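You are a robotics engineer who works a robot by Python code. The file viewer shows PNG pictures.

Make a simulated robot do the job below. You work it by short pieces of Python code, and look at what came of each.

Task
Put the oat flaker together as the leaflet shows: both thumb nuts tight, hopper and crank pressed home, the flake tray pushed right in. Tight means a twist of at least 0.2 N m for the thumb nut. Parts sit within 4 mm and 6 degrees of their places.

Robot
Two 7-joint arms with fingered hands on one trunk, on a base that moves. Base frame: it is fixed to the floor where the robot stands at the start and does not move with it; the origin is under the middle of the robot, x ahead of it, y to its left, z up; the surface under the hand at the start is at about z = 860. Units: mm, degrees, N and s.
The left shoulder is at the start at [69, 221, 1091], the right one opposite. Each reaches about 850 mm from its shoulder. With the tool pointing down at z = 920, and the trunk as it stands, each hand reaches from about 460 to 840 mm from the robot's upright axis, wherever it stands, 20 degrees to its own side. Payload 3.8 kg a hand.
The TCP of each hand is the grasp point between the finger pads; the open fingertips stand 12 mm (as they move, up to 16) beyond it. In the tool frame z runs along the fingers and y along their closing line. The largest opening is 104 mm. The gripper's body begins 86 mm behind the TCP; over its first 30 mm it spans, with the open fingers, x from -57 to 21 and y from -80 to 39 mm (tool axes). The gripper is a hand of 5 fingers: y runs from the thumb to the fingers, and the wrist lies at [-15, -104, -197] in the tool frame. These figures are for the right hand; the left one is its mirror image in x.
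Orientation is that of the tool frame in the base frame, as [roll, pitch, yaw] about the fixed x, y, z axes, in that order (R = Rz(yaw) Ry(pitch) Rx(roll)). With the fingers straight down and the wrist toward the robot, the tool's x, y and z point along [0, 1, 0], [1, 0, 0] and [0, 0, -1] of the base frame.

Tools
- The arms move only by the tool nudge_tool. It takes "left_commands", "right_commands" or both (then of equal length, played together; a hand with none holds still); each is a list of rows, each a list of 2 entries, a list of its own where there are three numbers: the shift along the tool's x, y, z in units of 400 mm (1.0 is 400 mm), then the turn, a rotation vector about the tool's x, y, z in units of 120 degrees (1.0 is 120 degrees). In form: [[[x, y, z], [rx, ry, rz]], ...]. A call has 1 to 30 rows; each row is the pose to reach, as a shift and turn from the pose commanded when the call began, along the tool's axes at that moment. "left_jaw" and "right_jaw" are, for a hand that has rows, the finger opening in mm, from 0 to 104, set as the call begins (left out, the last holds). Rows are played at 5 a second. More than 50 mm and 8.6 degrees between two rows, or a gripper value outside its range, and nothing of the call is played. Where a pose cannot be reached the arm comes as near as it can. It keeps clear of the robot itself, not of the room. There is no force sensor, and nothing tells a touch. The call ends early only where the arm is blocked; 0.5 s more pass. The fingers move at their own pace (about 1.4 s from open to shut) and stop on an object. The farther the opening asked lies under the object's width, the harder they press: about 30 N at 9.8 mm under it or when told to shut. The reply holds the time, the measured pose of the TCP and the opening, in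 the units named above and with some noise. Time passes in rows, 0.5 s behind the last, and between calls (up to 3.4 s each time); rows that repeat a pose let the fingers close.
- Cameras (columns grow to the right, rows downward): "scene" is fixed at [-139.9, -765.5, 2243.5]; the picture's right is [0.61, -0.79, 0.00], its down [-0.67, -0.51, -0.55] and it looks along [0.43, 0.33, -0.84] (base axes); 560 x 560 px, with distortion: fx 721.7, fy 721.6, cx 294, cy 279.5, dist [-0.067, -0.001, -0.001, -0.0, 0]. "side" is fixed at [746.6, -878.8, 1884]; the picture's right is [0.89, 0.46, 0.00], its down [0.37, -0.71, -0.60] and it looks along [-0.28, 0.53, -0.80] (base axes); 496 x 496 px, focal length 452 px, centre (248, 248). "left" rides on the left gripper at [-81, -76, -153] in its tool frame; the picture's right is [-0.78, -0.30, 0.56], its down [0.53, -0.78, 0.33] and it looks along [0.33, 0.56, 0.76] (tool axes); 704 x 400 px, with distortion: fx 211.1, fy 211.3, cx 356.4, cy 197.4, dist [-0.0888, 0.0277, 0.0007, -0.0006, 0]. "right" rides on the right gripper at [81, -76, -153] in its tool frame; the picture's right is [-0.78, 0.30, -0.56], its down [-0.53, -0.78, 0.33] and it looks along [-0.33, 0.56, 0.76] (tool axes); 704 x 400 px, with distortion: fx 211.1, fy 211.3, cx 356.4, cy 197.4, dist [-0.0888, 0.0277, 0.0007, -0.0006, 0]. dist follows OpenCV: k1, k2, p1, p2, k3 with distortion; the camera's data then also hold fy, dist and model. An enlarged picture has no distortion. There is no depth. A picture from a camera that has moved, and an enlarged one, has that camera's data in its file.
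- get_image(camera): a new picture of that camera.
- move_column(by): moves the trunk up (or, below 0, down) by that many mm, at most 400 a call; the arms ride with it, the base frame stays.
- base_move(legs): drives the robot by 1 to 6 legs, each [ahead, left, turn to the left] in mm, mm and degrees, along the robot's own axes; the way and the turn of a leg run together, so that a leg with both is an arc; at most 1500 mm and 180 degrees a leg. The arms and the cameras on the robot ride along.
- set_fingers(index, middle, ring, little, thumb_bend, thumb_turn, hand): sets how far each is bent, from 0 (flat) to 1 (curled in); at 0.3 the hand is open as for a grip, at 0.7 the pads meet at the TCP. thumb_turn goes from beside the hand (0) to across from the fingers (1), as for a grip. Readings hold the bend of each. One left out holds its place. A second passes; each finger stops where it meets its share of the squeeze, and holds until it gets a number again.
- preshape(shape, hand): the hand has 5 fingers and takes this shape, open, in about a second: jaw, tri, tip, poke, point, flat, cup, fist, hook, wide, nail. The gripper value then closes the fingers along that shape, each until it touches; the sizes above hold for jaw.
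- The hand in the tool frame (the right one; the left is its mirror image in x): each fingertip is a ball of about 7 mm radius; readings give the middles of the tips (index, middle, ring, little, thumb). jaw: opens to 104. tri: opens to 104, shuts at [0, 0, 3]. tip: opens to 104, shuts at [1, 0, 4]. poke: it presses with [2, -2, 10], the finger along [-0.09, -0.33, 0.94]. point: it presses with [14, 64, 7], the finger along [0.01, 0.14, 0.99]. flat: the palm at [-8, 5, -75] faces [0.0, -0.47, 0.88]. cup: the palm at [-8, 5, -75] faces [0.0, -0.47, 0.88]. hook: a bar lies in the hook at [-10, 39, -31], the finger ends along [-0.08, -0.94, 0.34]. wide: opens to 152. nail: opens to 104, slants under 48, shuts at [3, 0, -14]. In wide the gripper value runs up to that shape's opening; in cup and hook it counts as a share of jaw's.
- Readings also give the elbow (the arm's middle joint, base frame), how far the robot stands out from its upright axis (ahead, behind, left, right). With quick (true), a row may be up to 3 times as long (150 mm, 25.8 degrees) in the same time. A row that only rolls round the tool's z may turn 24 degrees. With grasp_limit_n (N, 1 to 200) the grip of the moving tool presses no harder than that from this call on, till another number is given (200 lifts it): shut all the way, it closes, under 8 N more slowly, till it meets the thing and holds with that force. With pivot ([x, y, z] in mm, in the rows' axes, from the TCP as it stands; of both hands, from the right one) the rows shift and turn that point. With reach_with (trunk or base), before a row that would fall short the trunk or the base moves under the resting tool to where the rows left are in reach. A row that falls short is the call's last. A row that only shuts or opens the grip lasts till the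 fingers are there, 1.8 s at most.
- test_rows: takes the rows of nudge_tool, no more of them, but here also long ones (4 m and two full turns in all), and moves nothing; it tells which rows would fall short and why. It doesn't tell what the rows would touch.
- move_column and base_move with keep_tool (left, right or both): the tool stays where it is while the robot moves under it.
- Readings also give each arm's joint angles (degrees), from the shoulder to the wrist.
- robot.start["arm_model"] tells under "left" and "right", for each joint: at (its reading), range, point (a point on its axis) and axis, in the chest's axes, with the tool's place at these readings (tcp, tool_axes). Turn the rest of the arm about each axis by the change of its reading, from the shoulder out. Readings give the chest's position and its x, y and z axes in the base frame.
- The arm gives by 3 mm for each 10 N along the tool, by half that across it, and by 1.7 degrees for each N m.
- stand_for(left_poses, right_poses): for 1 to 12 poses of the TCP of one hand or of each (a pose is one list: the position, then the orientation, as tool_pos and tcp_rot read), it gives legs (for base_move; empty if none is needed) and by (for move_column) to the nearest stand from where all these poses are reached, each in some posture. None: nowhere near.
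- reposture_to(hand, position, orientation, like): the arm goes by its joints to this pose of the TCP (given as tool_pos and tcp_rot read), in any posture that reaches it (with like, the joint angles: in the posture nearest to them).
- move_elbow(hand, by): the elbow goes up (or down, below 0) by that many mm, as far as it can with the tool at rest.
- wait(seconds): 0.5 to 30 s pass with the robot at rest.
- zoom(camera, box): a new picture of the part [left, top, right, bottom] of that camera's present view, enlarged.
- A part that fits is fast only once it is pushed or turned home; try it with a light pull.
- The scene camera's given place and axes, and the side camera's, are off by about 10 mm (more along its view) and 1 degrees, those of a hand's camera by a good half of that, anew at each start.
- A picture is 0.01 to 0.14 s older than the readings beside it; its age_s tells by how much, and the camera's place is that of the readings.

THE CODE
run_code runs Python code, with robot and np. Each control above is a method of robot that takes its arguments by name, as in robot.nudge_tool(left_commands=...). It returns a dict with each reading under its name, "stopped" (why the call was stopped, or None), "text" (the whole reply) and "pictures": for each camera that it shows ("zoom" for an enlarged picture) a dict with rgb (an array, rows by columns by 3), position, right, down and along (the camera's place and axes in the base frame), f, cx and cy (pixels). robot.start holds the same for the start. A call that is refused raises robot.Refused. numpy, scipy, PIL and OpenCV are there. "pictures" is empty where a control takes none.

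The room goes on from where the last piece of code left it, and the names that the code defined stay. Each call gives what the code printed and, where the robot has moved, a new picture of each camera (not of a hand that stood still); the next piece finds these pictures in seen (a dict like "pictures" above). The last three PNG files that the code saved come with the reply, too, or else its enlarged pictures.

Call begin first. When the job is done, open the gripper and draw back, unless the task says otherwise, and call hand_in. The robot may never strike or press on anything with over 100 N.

Request:
begin()

```text
The code runs in /workdir/runs/start0.
time_s: 0.0
left_tool_pos: [564.7, 27.8, 1257.1]
left_tcp_rot: [-180.0, 0.0, 90.1]
left_opening: 103.8
left_shape: jaw
left_bend: [0.3, 0.3, 0.3, 0.3, 0.3, 0.97]
left_fingertips: [[-5.9, 58.4, 2.9], [11.1, 59.5, 3.9], [27.7, 59.8, -0.8], [43.1, 57.1, -18.6], [0.6, -58.5, 2.2]]
left_joint angles: [134.1, 12.8, -71.4, 62.2, -102.6, 103.2, -132.8]
left_elbow: [309.0, 258.5, 1257.2]
right_tool_pos: [465.0, -374.0, 1133.0]
right_tcp_rot: [-180.0, 0.0, 90.0]
right_opening: 103.7
right_shape: jaw
right_bend: [0.3, 0.3, 0.3, 0.3, 0.3, 0.97]
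right_fingertips: [[5.7, 57.9, 3.0], [-11.4, 58.7, 3.8], [-28.2, 59.8, -0.1], [-43.2, 56.8, -18.8], [0.1, -59.0, 1.7]]
right_joint angles: [20.4, 107.5, 22.8, 108.0, 102.7, -78.9, 24.4]
right_elbow: [81.8, -495.9, 1190.0]
trunk travel left (down, up): [-175.0, 281.0]
robot x, y, heading: [-0.9, -2.0, -0.0]
stands out: [640.0, 316.0, 335.0, 569.0]
chest position: [30.4, -1.0, 1098.8]
chest axes: [[0.9785, 0.0, -0.2062], [0.0, 1.0, 0.0001], [0.2062, -0.0001, 0.9785]]
at 0 s; pictures: scene, right, left, side
```

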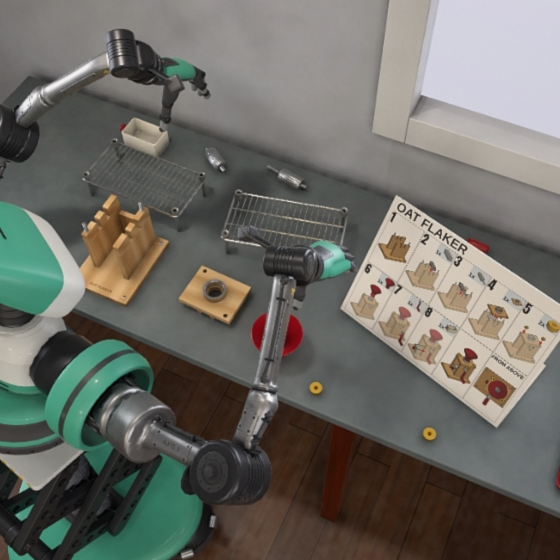

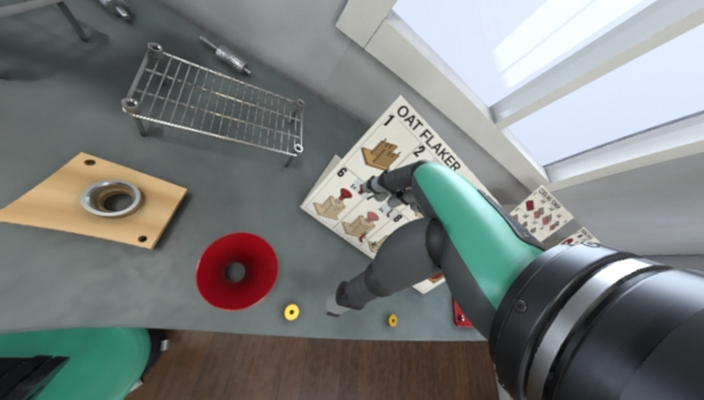

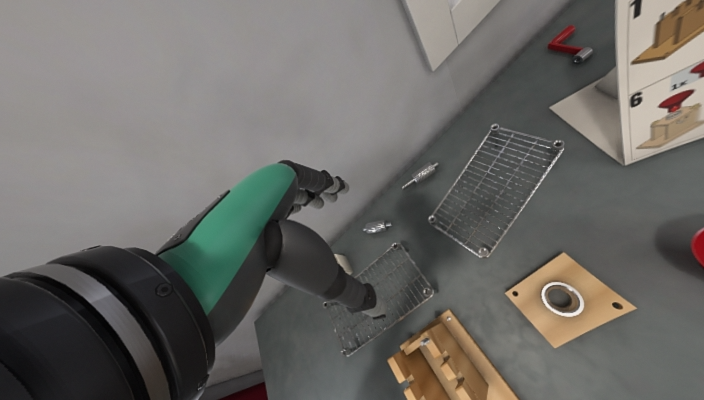

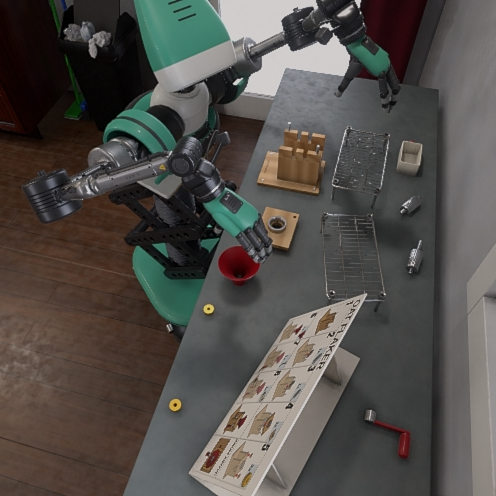

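```python
import numpy as np, cv2
from PIL import Image
def save(p,name,scale=1):
    im=Image.fromarray(np.asarray(p['rgb'] if isinstance(p,dict) else p).astype(np.uint8))
    if scale!=1: im=im.resize((int(im.width*scale),int(im.height*scale)),Image.LANCZOS)
    im.save(name)
r=robot.zoom(camera='scene',box=[335,190,560,430]); p=r['pictures']['zoom']; print(p['rgb'].shape, {k:v for k,v in p.items() if k!='rgb'}); save(p,'a.png')
r=robot.zoom(camera='scene',box=[370,200,480,310]); save(r['pictures']['zoom'],'b.png')
r=robot.zoom(camera='scene',box=[450,250,560,360]); save(r['pictures']['zoom'],'c.png')
print(robot.start['arm_model'])
print(robot.start.keys())
```

```text
(560, 560, 3) {'position': array([-139.9, -765.5, 2243.5]), 'right': array([ 0.6071, -0.7946,  0.    ]), 'down': array([-0.6651, -0.5082, -0.5472]), 'along': array([ 0.4348,  0.3322, -0.837 ]), 'f': 1663.7, 'cx': -77.9, 'cy': 208.1, 'age_s': 0.078}
{'left': {'at': [134.13, 12.76, -71.36, 62.17, -102.59, 103.22, -132.8], 'range': [[-66.0, 170.0], [-23.0, 147.0], [-147.0, 147.0], [2.0, 144.0], [-164.0, 164.0], [-115.0, 115.0], [-172.0, 172.0]], 'point': [[39.7, 152.2, 0.2], [39.7, 221.2, 0.2], [101.0, 240.6, 59.7], [241.9, 258.4, 209.6], [288.8, 202.0, 290.3], [347.4, 42.7, 435.0], [388.8, 42.7, 398.9]], 'axis': [[0.0, -1.0, 0.0001], [-0.6964, 0.0001, 0.7176], [-0.6999, -0.2209, -0.6792], [0.7106, -0.3117, -0.6308], [-0.2627, 0.7141, -0.6489], [0.4822, 0.6797, 0.5527], [-0.7535, 0.0, 0.6574]], 'slides': [False, False, False, False, False, False, False], 'tcp': [490.2, 27.7, 263.6], 'tool_axes': [[-0.0002, 1.0, -0.0002], [0.9785, 0.0002, 0.2061], [0.2061, -0.0001, -0.9785]]}, 'right': {'at': [20.37, 107.53, 22.77, 107.98, 102.71, -78.93, 24.38], 'range': [[-66.0, 170.0], [-23.0, 147.0], [-147.0, 147.0], [2.0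, 144.0], [-164.0, 164.0], [-115.0, 115.0], [-172.0, 172.0]], 'point': [[39.6, -152.0, 0.2], [39.6, -221.0, 0.2], [30.5, -304.5, 25.0], [30.8, -496.0, 102.5], [111.4, -479.2, 173.9], [274.7, -388.8, 296.0], [316.2, -388.8, 259.8]], 'axis': [[0.0, -1.0, 0.0001], [-0.9374, 0.0, -0.3483], [-0.1049, -0.9535, 0.2825], [-0.669, 0.2779, 0.6894], [0.7323, 0.4053, 0.5472], [0.2714, -0.9107, 0.3114], [0.7536, -0.0002, -0.6574]], 'slides': [False, False, False, False, False, False, False], 'tcp': [417.6, -373.9, 124.5], 'tool_axes': [[0.0, 1.0, -0.0003], [0.9785, 0.0, 0.2062], [0.2062, -0.0003, -0.9785]]}}
dict_keys(['stopped', 'text', 'time_s', 'left_tool_pos', 'left_tcp_rot', 'left_opening', 'left_shape', 'left_bend', 'left_fingertips', 'left_joint angles', 'left_elbow', 'right_tool_pos', 'right_tcp_rot', 'right_opening', 'right_shape', 'right_bend', 'right_fingertips', 'right_joint angles', 'right_elbow', 'trunk travel left (down, up)', 'robot x, y, heading', 'stands out', 'chest position', 'chest axes', 'pictures', 'arm_model'])
at 0 s; pictures: a.png, b.png, c.png
```

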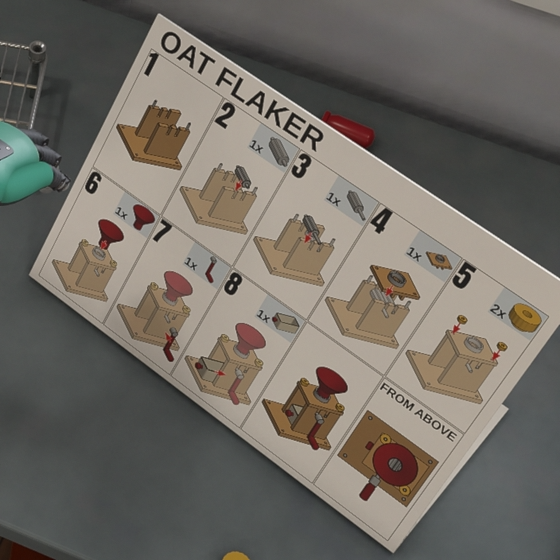

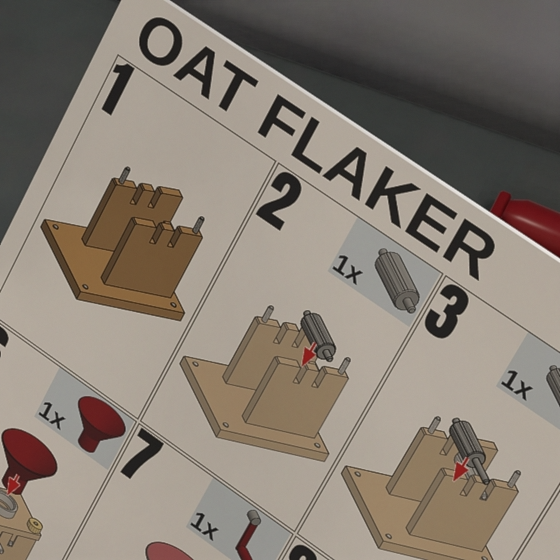

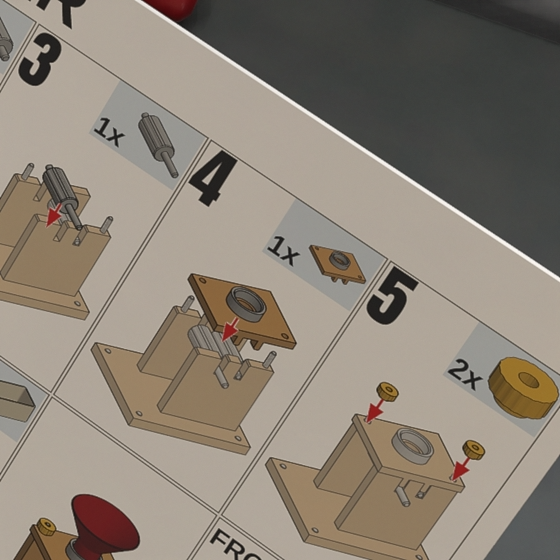

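```python
def Z(cam,box,name=None,scale=1):
    r=robot.zoom(camera=cam,box=[int(b) for b in box]); p=r['pictures']['zoom']
    if name: save(p,name,scale)
    return p
Z('scene',[342,262,432,352],'a.png',1.6)
Z('scene',[400,300,490,390],'b.png',1.6)
Z('scene',[440,335,530,425],'c.png',1.6)
```

```text
at 0 s; pictures: a.png, b.png, c.png
```

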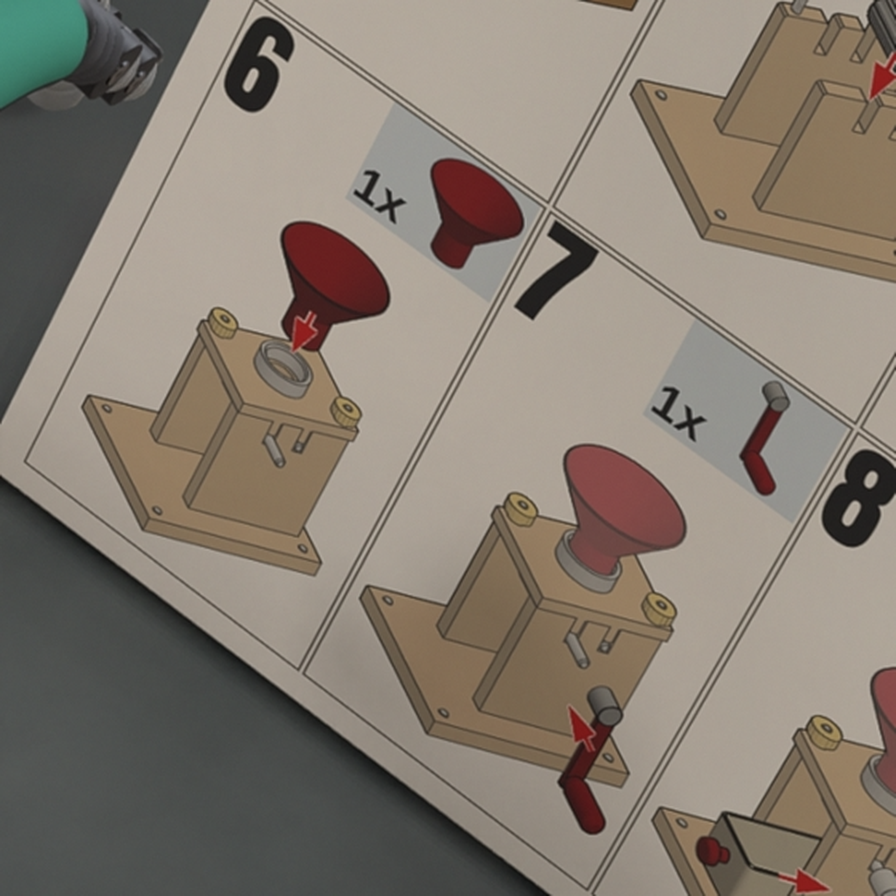

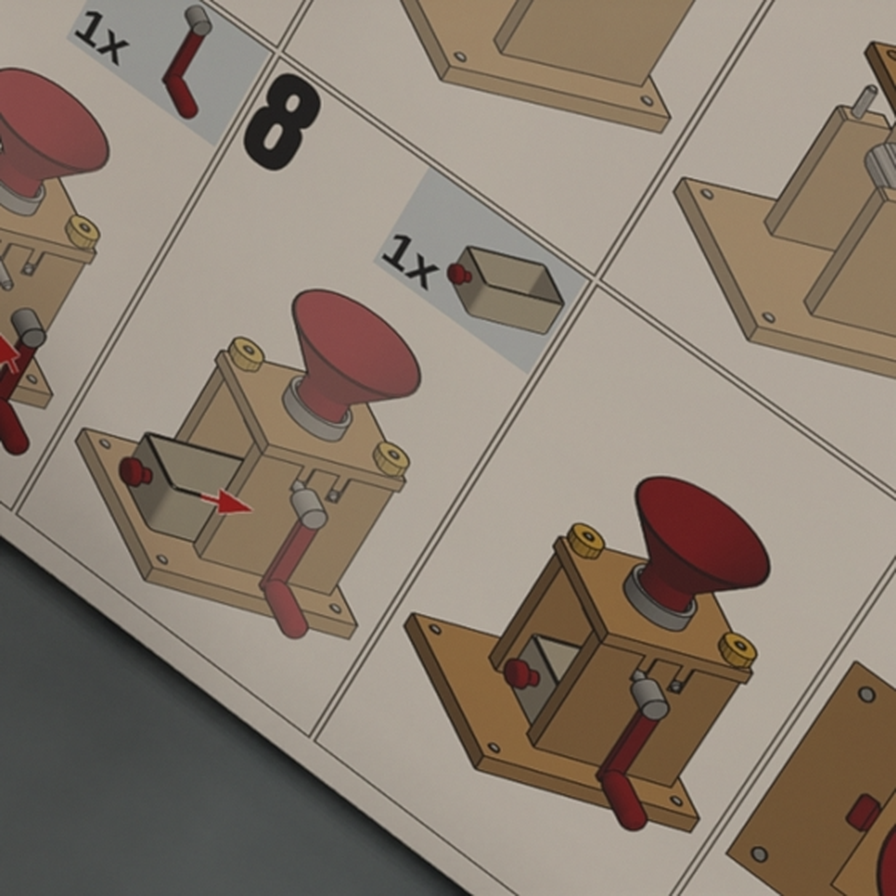

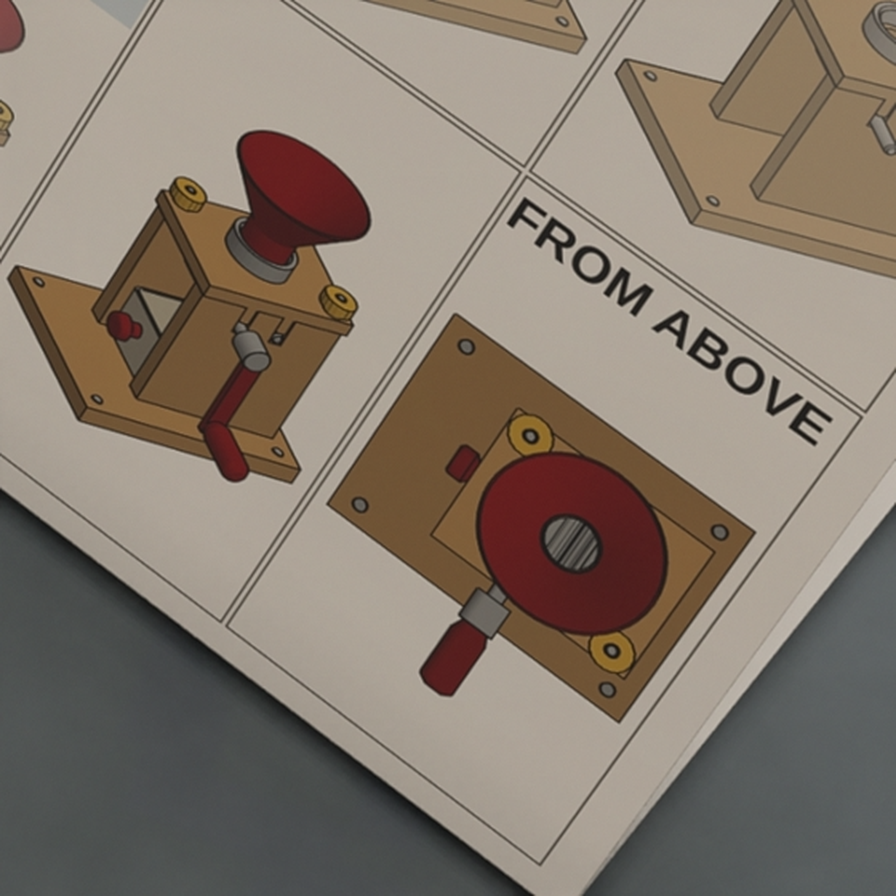

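```python
Z('scene',[70,185,180,305],'a.png',1.6)
Z('side',[250,110,340,200],'b.png',1.8)
Z('scene',[385,230,475,320],'c.png',1.6)
```

```text
at 0 s; pictures: a.png, b.png, c.png
```

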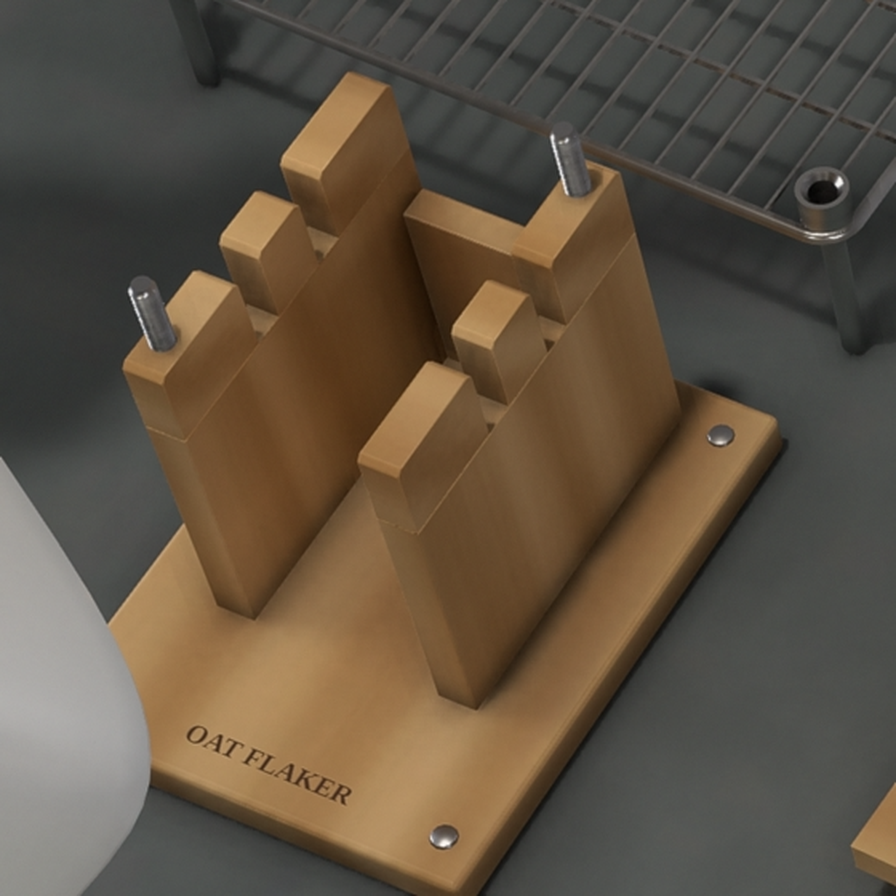

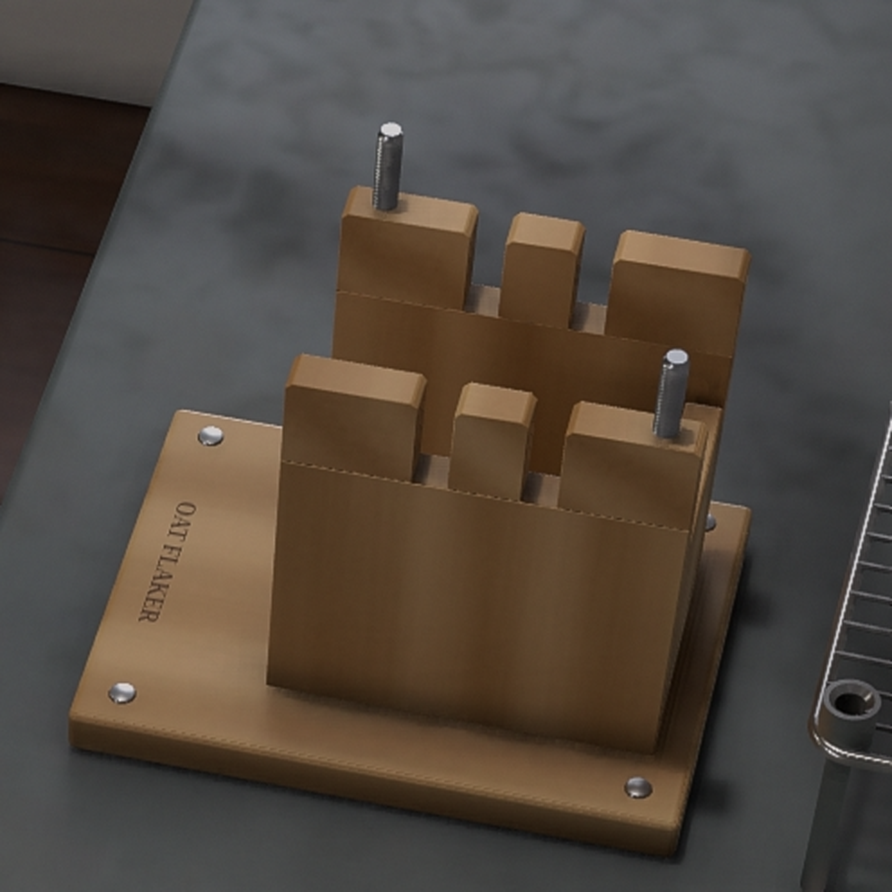

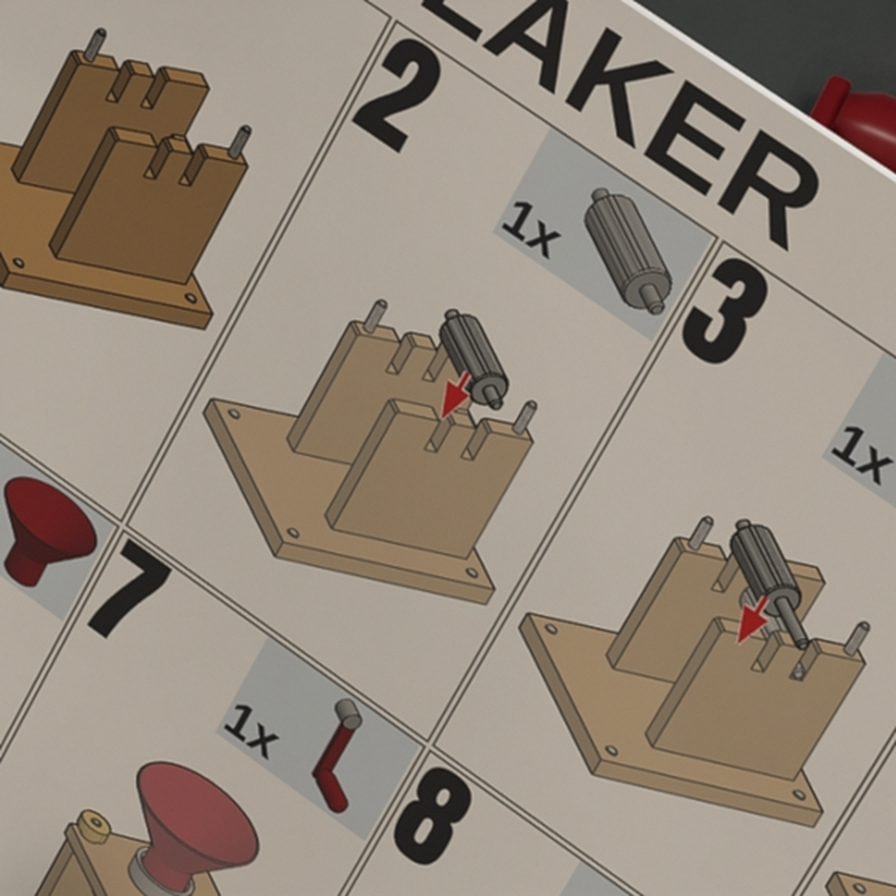

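```python
def mosaic(ps,name,cols=2,size=None):
    ims=[np.asarray(p['rgb'] if isinstance(p,dict) else p).astype(np.uint8) for p in ps]
    h=max(i.shape[0] for i in ims); w=max(i.shape[1] for i in ims)
    rows=(len(ims)+cols-1)//cols
    M=np.zeros((rows*h,cols*w,3),np.uint8)
    for k,i in enumerate(ims):
        M[(k//cols)*h:(k//cols)*h+i.shape[0],(k%cols)*w:(k%cols)*w+i.shape[1]]=i
    Image.fromarray(M).save(name)
z={}
z['sc_roll']=Z('scene',[195,115,315,235]); z['si_roll']=Z('side',[372,190,462,280])
z['sc_tray']=Z('scene',[100,95,190,185]); z['si_tray']=Z('side',[370,120,450,200])
mosaic([z['sc_roll'],z['si_roll'],z['sc_tray'],z['si_tray']],'a.png')
z['sc_top']=Z('scene',[170,250,260,340]); z['si_top']=Z('side',[235,190,315,270])
z['sc_hop']=Z('scene',[240,300,340,400]); z['si_hop']=Z('side',[190,235,280,325])
mosaic([z['sc_top'],z['si_top'],z['sc_hop'],z['si_hop']],'b.png')
z['si_crank']=Z('side',[345,390,425,470]); z['sc_nut2']=Z('scene',[385,390,475,480]); z['si_nut2']=Z('side',[135,365,215,445])
z['r_top']=Z('right',[0,120,211,240])
mosaic([z['si_crank'],z['sc_nut2'],z['si_nut2'],z['r_top']],'c.png')
```

```text
at 0 s; pictures: a.png, b.png, c.png
```

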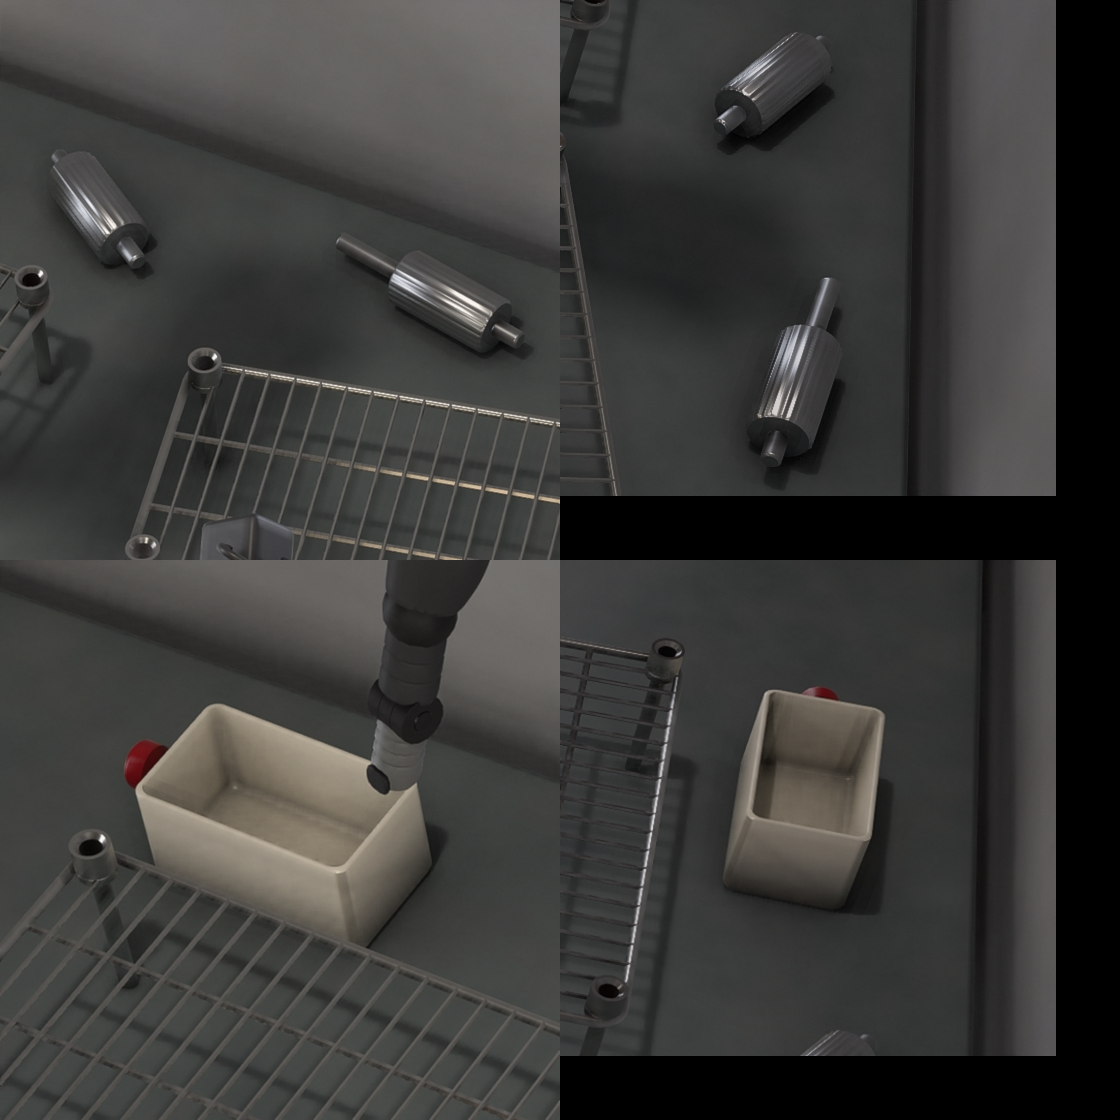

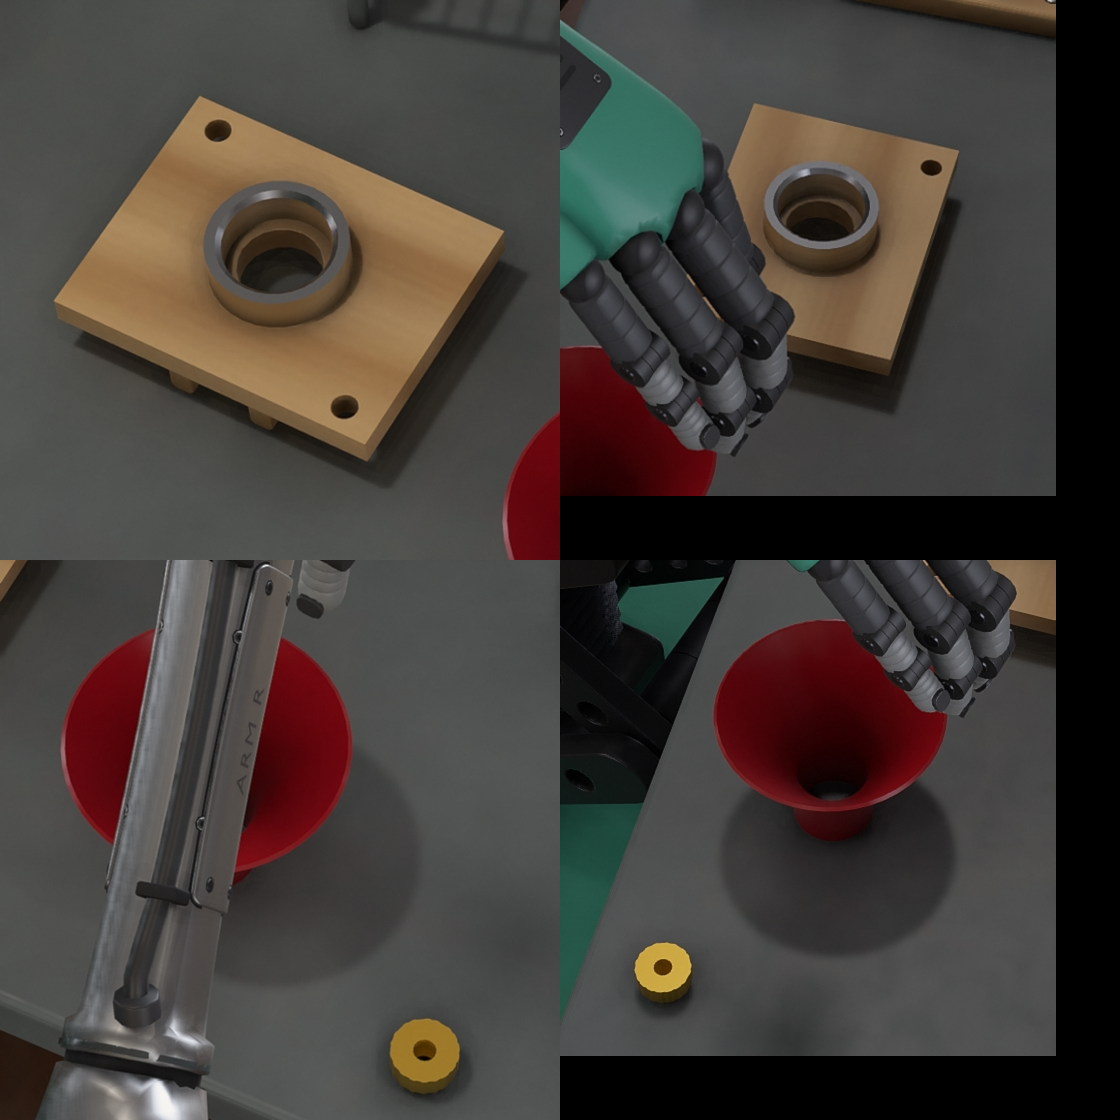

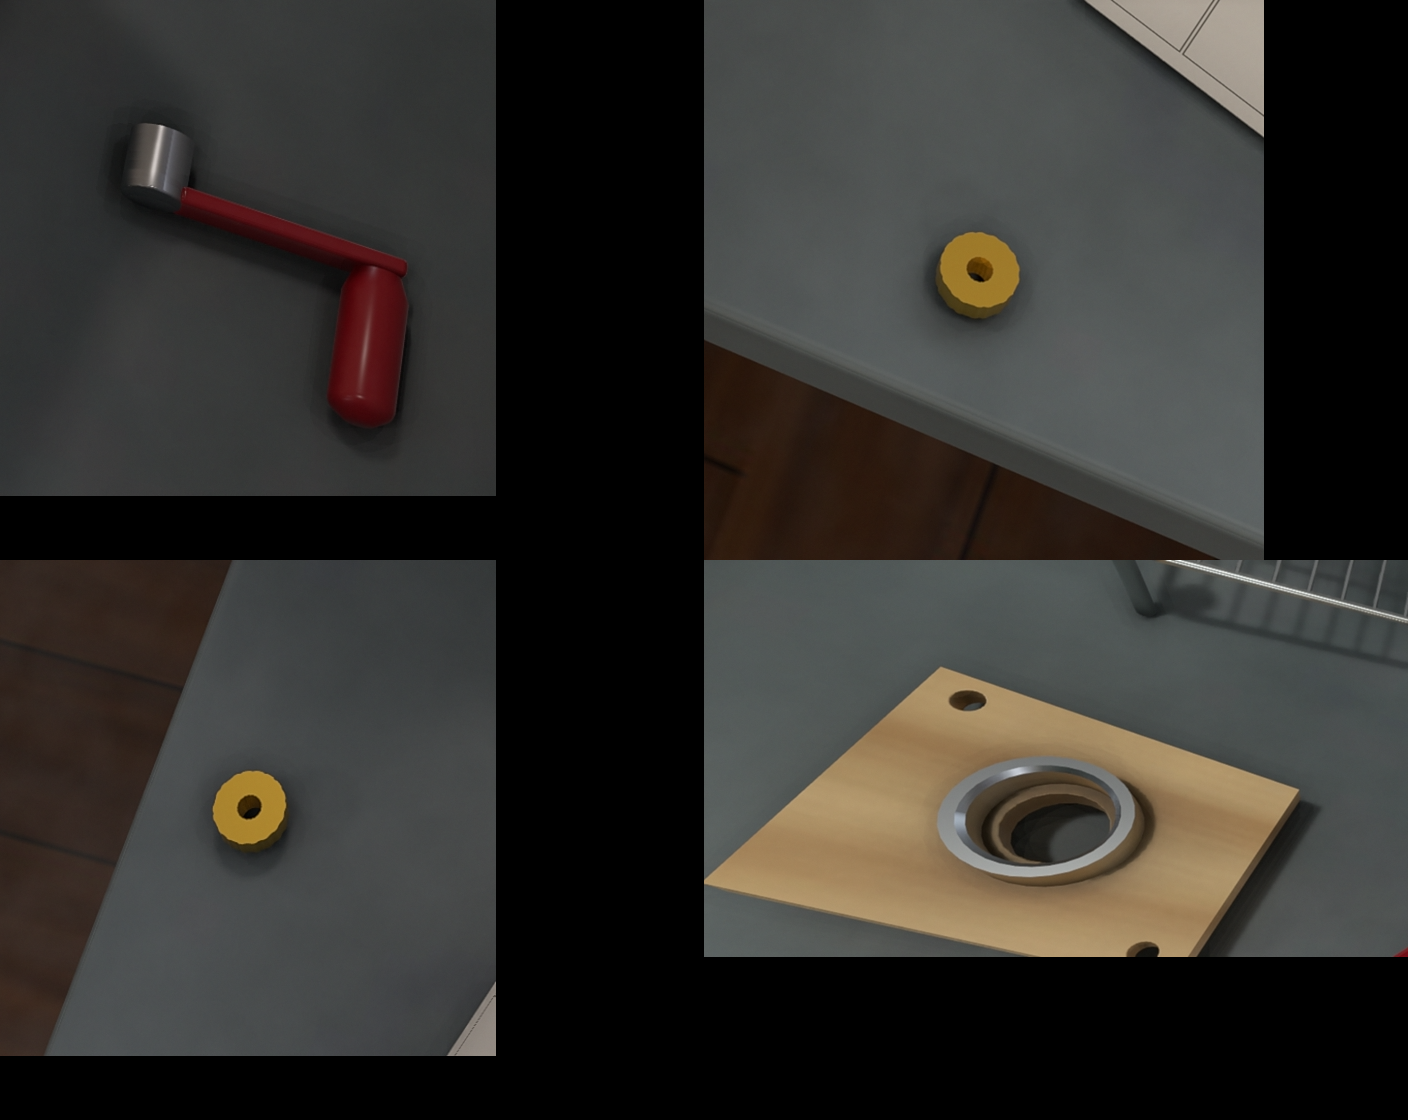

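```python
from scipy.spatial.transform import Rotation as Rot
from scipy.optimize import least_squares
np.set_printoptions(precision=2,suppress=True,linewidth=160)
for k,p in robot.start['pictures'].items(): print(k,{a:b for a,b in p.items() if a!='rgb'})
for k in ['sc_roll','si_roll','r_top']: print(k,{a:b for a,b in z[k].items() if a!='rgb'})
def camR(p):
    M=np.array([p['right'],p['down'],p['along']],float).T
    U,S,Vt=np.linalg.svd(M); return U@Vt
def norm_xy(p,uv):
    uv=np.array(uv,float).reshape(-1,2)
    f=p['f']; fy=p.get('fy',f)
    if p.get('dist') is not None:
        K=np.array([[f,0,p['cx']],[0,fy,p['cy']],[0,0,1]])
        return cv2.undistortPointsIter(uv.reshape(-1,1,2),K,np.array(p['dist'],float),None,None,(3,100,1e-9)).reshape(-1,2)
    return np.stack([(uv[:,0]-p['cx'])/f,(uv[:,1]-p['cy'])/fy],1)
def ray0(p,uv):
    n=norm_xy(p,uv)[0]; d=camR(p)@np.array([n[0],n[1],1]); return np.array(p['position'],float),d/np.linalg.norm(d)
def tri_rays(rs):
    A=np.zeros((3,3));b=np.zeros(3)
    for o,d in rs:
        P=np.eye(3)-np.outer(d,d);A+=P;b+=P@o
    x=np.linalg.solve(A,b)
    return x,[float(np.linalg.norm(np.cross(x-o,d))) for o,d in rs]
def onz0(p,uv,zz):
    o,d=ray0(p,uv); return o+d*(zz-o[2])/d[2]
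z['sc_stand']=Z('scene',[70,185,180,305]); z['si_stand']=Z('side',[250,110,340,200])
pairs={'studFL':('sc_stand',(142/1.6,286/1.6),'si_stand',(391/1.8,129/1.8)),
'studBR':('sc_stand',(564/1.6,130/1.6),'si_stand',(677/1.8,357/1.8)),
'scrFR':('sc_stand',(443/1.6,836/1.6),'si_stand',(122/1.8,692/1.8)),
'scrBR':('sc_stand',(720/1.6,435/1.6),'si_stand',(638/1.8,787/1.8)),
'rollA_end':('sc_roll',(137,263),'si_roll',(722-560,126)),
'rollB_end':('sc_roll',(520,340),'si_roll',(772-560,459)),
'rollB_long':('sc_roll',(340,240),'si_roll',(830-560,284)),
'top_hole':('sc_top',(218,130),'si_top',(931-560,167)),
'top_c':('sc_top',(504,232),'si_top',(891-560,359)),
'top_d':('sc_top',(199,96),'si_top',(959-560,151)),
'nut1':('sc_hop',(425,1049-560),'si_hop',(663-560,967-560)),
'nut2':('sc_nut2',(979-704,269),'si_nut2',(249,806-560)),
'tray1':('sc_tray',(218,703-560),'si_tray',(884-560,710-560)),
'tray2':('sc_tray',(137,790-560),'si_tray',(765-560,690-560)),
'tray3':('sc_tray',(340,872-560),'si_tray',(748-560,819-560)),
}
for k,(a,ua,b,ub) in pairs.items():
    print(k,*tri_rays([ray0(z[a],ua),ray0(z[b],ub)]))
```

```text
scene {'position': array([-139.9, -765.5, 2243.5]), 'right': array([ 0.61, -0.79,  0.  ]), 'down': array([-0.67, -0.51, -0.55]), 'along': array([ 0.43,  0.33, -0.84]), 'f': 721.7, 'cx': 294.0, 'cy': 279.5, 'fy': 721.6, 'dist': array([-0.07, -0.  , -0.  , -0.  ,  0.  ]), 'model': 'radial', 'age_s': 0.078}
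right {'position': array([ 387.3, -292.6, 1287.6]), 'right': array([ 0.3 , -0.78,  0.56]), 'down': array([-0.78, -0.54, -0.33]), 'along': array([ 0.56, -0.33, -0.76]), 'f': 211.1, 'cx': 356.4, 'cy': 197.4, 'fy': 211.3, 'dist': array([-0.09,  0.03,  0.  , -0.  ,  0.  ]), 'model': 'radial', 'age_s': 0.019}
left {'position': array([ 487.2,  -55.6, 1406.3]), 'right': array([-0.3 , -0.78, -0.56]), 'down': array([-0.78,  0.53, -0.33]), 'along': array([ 0.55,  0.33, -0.76]), 'f': 211.1, 'cx': 356.4, 'cy': 197.4, 'fy': 211.3, 'dist': array([-0.09,  0.03,  0.  , -0.  ,  0.  ]), 'model': 'radial', 'age_s': 0.015}
side {'position': array([ 746.6, -878.8, 1884. ]), 'right': array([0.89, 0.46, 0.  ]), 'down': array([ 0.37, -0.71, -0.6 ]), 'along': array([-0.28,  0.53, -0.8 ]), 'f': 451.6, 'cx': 248.0, 'cy': 248.0, 'age_s': 0.066}
sc_roll {'position': array([-139.9, -765.5, 2243.5]), 'right': array([ 0.61, -0.79,  0.  ]), 'down': array([-0.67, -0.51, -0.55]), 'along': array([ 0.43,  0.33, -0.84]), 'f': 3348.8, 'cx': 461.8, 'cy': 766.5, 'age_s': 0.078}
si_roll {'position': array([ 746.6, -878.8, 1884. ]), 'right': array([0.89, 0.46, 0.  ]), 'down': array([ 0.37, -0.71, -0.6 ]), 'along': array([-0.28,  0.53, -0.8 ]), 'f': 2488.6, 'cx': -683.4, 'cy': 319.6, 'age_s': 0.066}
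r_top {'position': array([ 387.3, -292.6, 1287.6]), 'right': array([ 0.3 , -0.78,  0.56]), 'down': array([-0.78, -0.54, -0.33]), 'along': array([ 0.56, -0.33, -0.76]), 'f': 650.4, 'cx': 1143.3, 'cy': 256.6, 'age_s': 0.019}
studFL [ 336.57  165.82 1025.19] [3.3106698881284244, 3.3106698881284187]
studBR [ 452.56  110.89 1023.7 ] [3.322144344529271, 3.3221443445295322]
scrFR [305.26  56.41 870.91] [2.360708752642303, 2.3607087526424237]
scrBR [466.92  94.49 869.38] [3.0705293258594444, 3.070529325859424]
rollA_end [733.99 127.8  863.83] [5.056527986000768, 5.05652798600097]
rollB_end [818.1  -71.13 861.23] [4.1298795392289644, 4.129879539229]
rollB_long [814.9   49.99 862.04] [4.0295748168578935, 4.029574816858124]
top_hole [463.74 -48.27 883.21] [2.3808806173696273, 2.3808806173695647]
top_c [ 493.84 -158.73  881.09] [2.272511044814236, 2.2725110448140637]
top_d [471.19 -32.36 882.5 ] [2.395572481350797, 2.395572481350757]
nut1 [ 390.71 -417.7   864.53] [0.045794299855805375, 0.04579429985569501]
nut2 [ 448.34 -661.08  861.76] [1.3133826902271832, 1.3133826902273946]
tray1 [709.59 410.57 905.  ] [6.116775405169193, 6.116775405169247]
tray2 [650.1  398.84 905.77] [4.362371832376063, 4.362371832375983]
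tray3 [670.37 302.63 900.78] [4.163851964850938, 4.1638519648509895]
at 0 s; pictures: 023_zoom.png, 024_zoom.png
```

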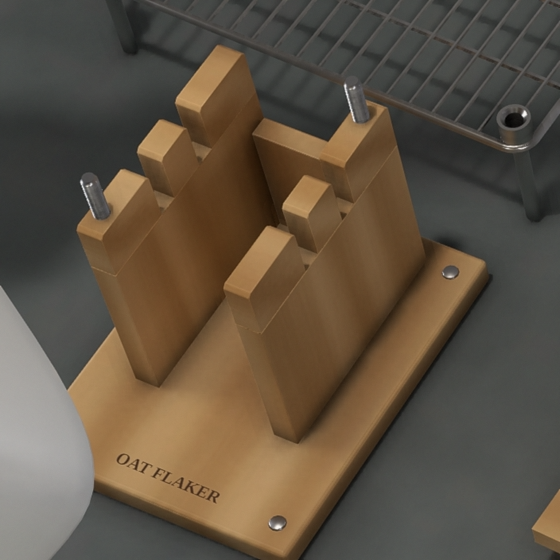

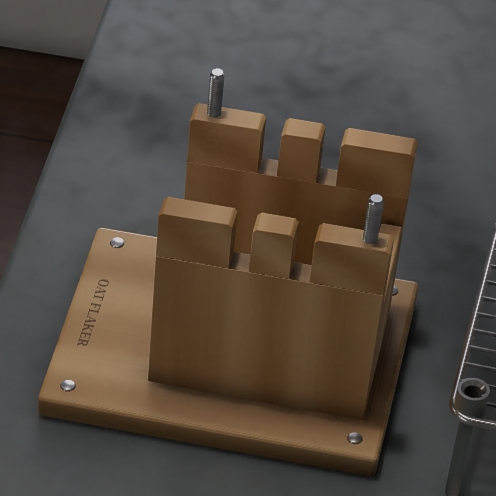

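```python
import time
for i in range(5):
    r=robot.wait(seconds=0.5)
    print(r['time_s'],r['left_tool_pos'],r['left_tcp_rot'],r['right_tool_pos'],r['right_tcp_rot'],r['robot x, y, heading'],r['chest position'])
print(r['text'])
r=robot.get_image(camera='left'); print(r['text']); print(r.keys())
print([m for m in dir(robot) if not m.startswith('_')])
```

```text
0.5 [564.7, 27.9, 1257.1] [-180.0, 0.0, 90.1] [465.0, -374.0, 1133.1] [-180.0, 0.0, 90.0] [-0.9, -2.0, -0.0] [30.4, -1.0, 1098.8]
1.0 [564.7, 27.8, 1257.2] [-180.0, 0.0, 90.1] [465.0, -374.0, 1133.0] [-180.0, 0.0, 90.0] [-0.9, -2.0, -0.0] [30.4, -1.0, 1098.8]
1.5 [564.7, 27.8, 1257.2] [-180.0, 0.0, 90.1] [465.0, -374.0, 1133.0] [-180.0, 0.0, 90.0] [-0.9, -2.0, -0.0] [30.4, -1.0, 1098.8]
2.0 [564.7, 27.8, 1257.2] [-180.0, 0.0, 90.1] [465.0, -374.0, 1133.0] [-180.0, 0.0, 90.0] [-0.9, -2.0, -0.0] [30.4, -1.0, 1098.8]
2.5 [564.7, 27.8, 1257.2] [-180.0, 0.0, 90.1] [465.0, -374.0, 1133.0] [-180.0, 0.0, 90.0] [-0.9, -2.0, -0.0] [30.4, -1.0, 1098.8]
time_s: 2.5
left_tool_pos: [564.7, 27.8, 1257.2]
left_tcp_rot: [-180.0, 0.0, 90.1]
left_opening: 103.8
left_shape: jaw
left_bend: [0.3, 0.3, 0.3, 0.3, 0.3, 0.97]
left_fingertips: [[-5.9, 58.4, 2.9], [11.1, 59.5, 3.9], [27.7, 59.8, -0.8], [43.1, 57.1, -18.6], [0.6, -58.5, 2.2]]
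left_joint angles: [134.1, 12.8, -71.4, 62.2, -102.6, 103.2, -132.8]
left_elbow: [309.0, 258.5, 1257.2]
right_tool_pos: [465.0, -374.0, 1133.0]
right_tcp_rot: [-180.0, 0.0, 90.0]
right_opening: 103.7
right_shape: jaw
right_bend: [0.3, 0.3, 0.3, 0.3, 0.3, 0.97]
right_fingertips: [[5.7, 57.9, 3.0], [-11.4, 58.7, 3.8], [-28.2, 59.8, -0.1], [-43.2, 56.8, -18.8], [0.1, -59.0, 1.7]]
right_joint angles: [20.4, 107.5, 22.8, 108.0, 102.7, -78.9, 24.4]
right_elbow: [81.8, -495.9, 1190.0]
trunk travel left (down, up): [-175.0, 281.0]
robot x, y, heading: [-0.9, -2.0, -0.0]
stands out: [640.0, 316.0, 335.0, 569.0]
chest position: [30.4, -1.0, 1098.8]
chest axes: [[0.9785, 0.0, -0.2062], [0.0, 1.0, 0.0001], [0.2062, -0.0001, 0.9785]]
taken
dict_keys(['stopped', 'text', 'taken', 'pictures'])
['Refused', 'start']
at 3 s; pictures: scene, side
```

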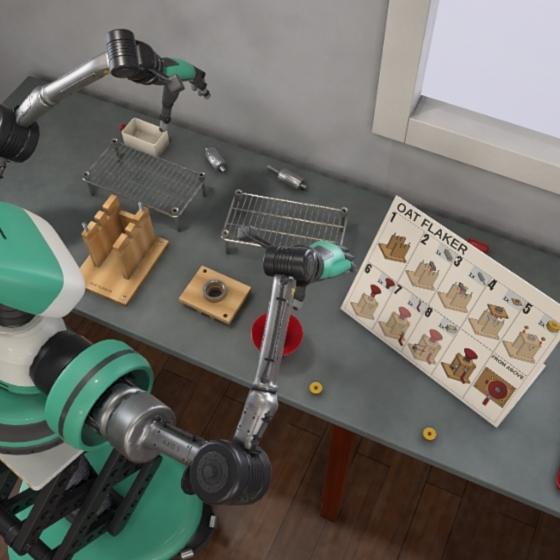

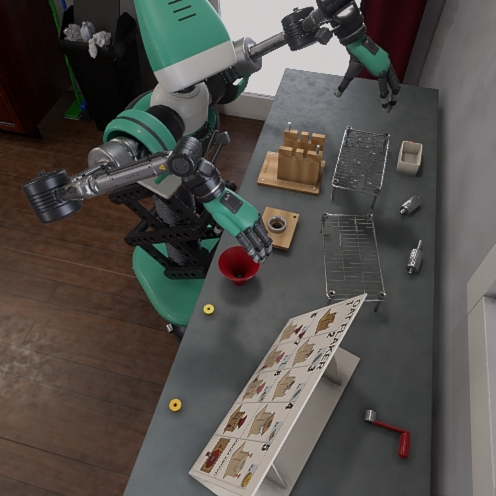

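```python
S=dict(robot.start)
def upd(r):
    for k,v in r.items():
        if k not in('pictures','text','stopped'): S[k]=v
    if r.get('stopped'): print('STOPPED:',r['stopped'])
    return r
def RPY(a): return Rot.from_euler('xyz',a,degrees=True).as_matrix()
def toRPY(R): return Rot.from_matrix(R).as_euler('xyz',degrees=True)
def Rz(a): return Rot.from_euler('z',a,degrees=True).as_matrix()
def Ry(a): return Rot.from_euler('y',a,degrees=True).as_matrix()
def Rx(a): return Rot.from_euler('x',a,degrees=True).as_matrix()
def RV(v): return Rot.from_rotvec(np.array(v,float),degrees=True).as_matrix()
R0=RPY([180,0,90])
def down(yaw,tilt=0,side=0):
    # yaw = heading of tool y ; tilt>0: fingers lean forward (away from the wrist)
    return Rz(yaw)@Ry(-tilt)@Rx(side)@R0
def pose(h): return np.array(S[h+'_tool_pos'],float),RPY(S[h+'_tcp_rot'])
AM=robot.start['arm_model']
def fk(h,q,full=False):
    m=AM[h]; R=np.eye(3); t=np.zeros(3); pts=[];axs=[]
    for i in range(7):
        a=np.array(m['axis'][i]);a=a/np.linalg.norm(a);p=np.array(m['point'][i])
        pts.append(R@p+t);axs.append(R@a)
        Ri=cv2.Rodrigues(a*np.radians(q[i]-m['at'][i]))[0]
        t=R@(p-Ri@p)+t; R=R@Ri
    P=R@np.array(m['tcp'])+t; RR=R@np.array(m['tool_axes']).T
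    return (P,RR,np.array(pts),np.array(axs)) if full else (P,RR)
def chest(): return np.array(S['chest position'],float),np.array(S['chest axes'],float).T
def ik(h,P,R,q0,ch=None,it=80,margin=3):
    c,C=ch or chest(); Pc=C.T@(np.array(P)-c); Rc=C.T@R
    rg=np.array(AM[h]['range']); q=np.array(q0,float); lo=rg[:,0]+margin; hi=rg[:,1]-margin
    for k in range(it):
        p,r,pts,axs=fk(h,q,True)
        e=np.r_[(Pc-p)/300,Rot.from_matrix(Rc@r.T).as_rotvec()]
        if np.linalg.norm(e)<1e-3: break
        J=np.vstack([np.cross(axs,p-pts).T/300,axs.T])
        free=np.ones(7,bool)
        for _ in range(3):
            Jf=J*free
            dq=np.degrees(Jf.T@np.linalg.solve(Jf@Jf.T+1e-3*np.eye(6),e))
            bad=((q<=lo+1e-6)&(dq<0))|((q>=hi-1e-6)&(dq>0))
            if not (bad&free).any(): break
            free&=~bad
        s=max(1,np.abs(dq).max()/15); q=np.clip(q+dq/s,lo,hi)
    return q,np.linalg.norm(e)
def rows_to(h,wps,step=25,ang=6,ref=None):
    P,R=ref or pose(h); rows=[]; p0,r0=P,R
    for (p1,r1) in wps:
        p1=np.array(p1,float); rv=Rot.from_matrix(r0.T@r1).as_rotvec()
        n=max(1,int(np.ceil(max(np.linalg.norm(p1-p0)/step,np.degrees(np.linalg.norm(rv))/ang)-1e-6)))
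        for k in range(1,n+1):
            p=p0+(p1-p0)*k/n; r=r0@Rot.from_rotvec(rv*k/n).as_matrix()
            rows.append((p,r))
        p0,r0=p1,r1
    return rows
def enc(rows,P,R):
    return [[(R.T@(p-P)/400).tolist(),(Rot.from_matrix(R.T@r).as_rotvec(degrees=True)/120).tolist()] for p,r in rows]
def test(h,wps,step=40,ang=8):
    P,R=pose(h); rows=rows_to(h,wps,1e4,90)
    return robot.test_rows(**{h+'_commands':enc(rows,P,R)})['text']
def go(h,wps,step=25,ang=6,jaw=None,ref=None,quiet=False,**kw):
    if isinstance(wps,tuple): wps=[wps]
    P,R=ref or pose(h); rows=rows_to(h,wps,step,ang,(P,R))
    while rows:
        part,rows=rows[:30],rows[30:]
        a={h+'_commands':enc(part,P,R)}
        if jaw is not None: a[h+'_jaw']=jaw
        r=upd(robot.nudge_tool(**a,**kw)); P,R=part[-1]
        p,rr=pose(h)
        if r.get('stopped') or np.linalg.norm(p-P)>15:
            print(r['text'][:600]); break
    p,rr=pose(h); e=p-np.array(wps[-1][0]); ea=Rot.from_matrix(rr@wps[-1][1].T).as_rotvec(degrees=True)
    if not quiet: print(h,'at',p,'err',e,ea,'open',S[h+'_opening'],'q',S[h+'_joint angles'])
    return r
def rel(h,d=(0,0,0),rv=(0,0,0),**kw):
    P,R=pose(h); return go(h,(P+np.array(d,float),RV(rv)@R),**kw)
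for h in ['left','right']:
    c,C=chest(); p,r=fk(h,S[h+'_joint angles']); print(C@p+c, toRPY(C@r))
    p,r,pts,axs=fk(h,[0]*7,True); print(pts,axs,p)
print(robot.stand_for(right_poses=[[400,140,1000,180,0,103],[400,140,1100,180,0,103]])['text'])
print(robot.stand_for(left_poses=[[400,140,1000,180,0,103],[400,140,1100,180,0,103]])['text'])
print(test('left',[((450,200,1200),down(0))]))
print(test('left',[((760,160,900),down(-20))]))
```

```text
[ 564.69   26.98 1255.29] [-179.99   -0.02   90.04]
[[  39.7   152.2     0.2 ]
 [  39.7   221.2     0.19]
 [  39.73  221.24  -87.41]
 [  69.36  221.2  -291.77]
 [  39.78  221.19 -396.74]
 [  39.85  221.22 -619.78]
 [  39.85  221.21 -674.71]] [[ 0. -1.  0.]
 [ 1.  0.  0.]
 [-0.  0.  1.]
 [-0. -1.  0.]
 [-0.  0.  1.]
 [ 0. -1.  0.]
 [-0.  0.  1.]] [   4.58  206.21 -840.07]
[ 464.76 -374.72 1134.81] [179.92  -0.02  90.02]
[[  39.6  -152.      0.2 ]
 [  39.6  -221.      0.2 ]
 [  39.73 -221.04  -87.38]
 [  69.36 -221.09 -291.83]
 [  39.87 -221.08 -396.74]
 [  40.   -221.13 -619.79]
 [  40.02 -221.12 -674.86]] [[ 0. -1.  0.]
 [-1.  0. -0.]
 [ 0. -0. -1.]
 [ 0. -1.  0.]
 [ 0. -0. -1.]
 [ 0. -1.  0.]
 [ 0. -0. -1.]] [   4.78 -206.2  -840.22]
legs: []
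by: 0.0
legs: []
by: 0.0
every row is in reach
left fingertips at the last pose, as now bent (base frame): [[508.0, 194.0, 1196.0], [509.0, 211.0, 1195.0], [510.0, 228.0, 1199.0], [507.0, 243.0, 1218.0], [391.0, 200.0, 1197.0]]
left hand would fall short: row 1 (row 1: joint 7 at its end (1 is at the shoulder); short by 19.0 mm and 1.0 degrees; another posture of the arm reaches the last pose; with reach_with the robot looks for a place from which the rows are in reach)
left fingertips at the last pose, as now bent (base frame): [[812.0, 134.0, 896.0], [819.0, 150.0, 895.0], [825.0, 165.0, 899.0], [828.0, 180.0, 918.0], [704.0, 180.0, 897.0]]
at 3 s; pictures: scene, side
```

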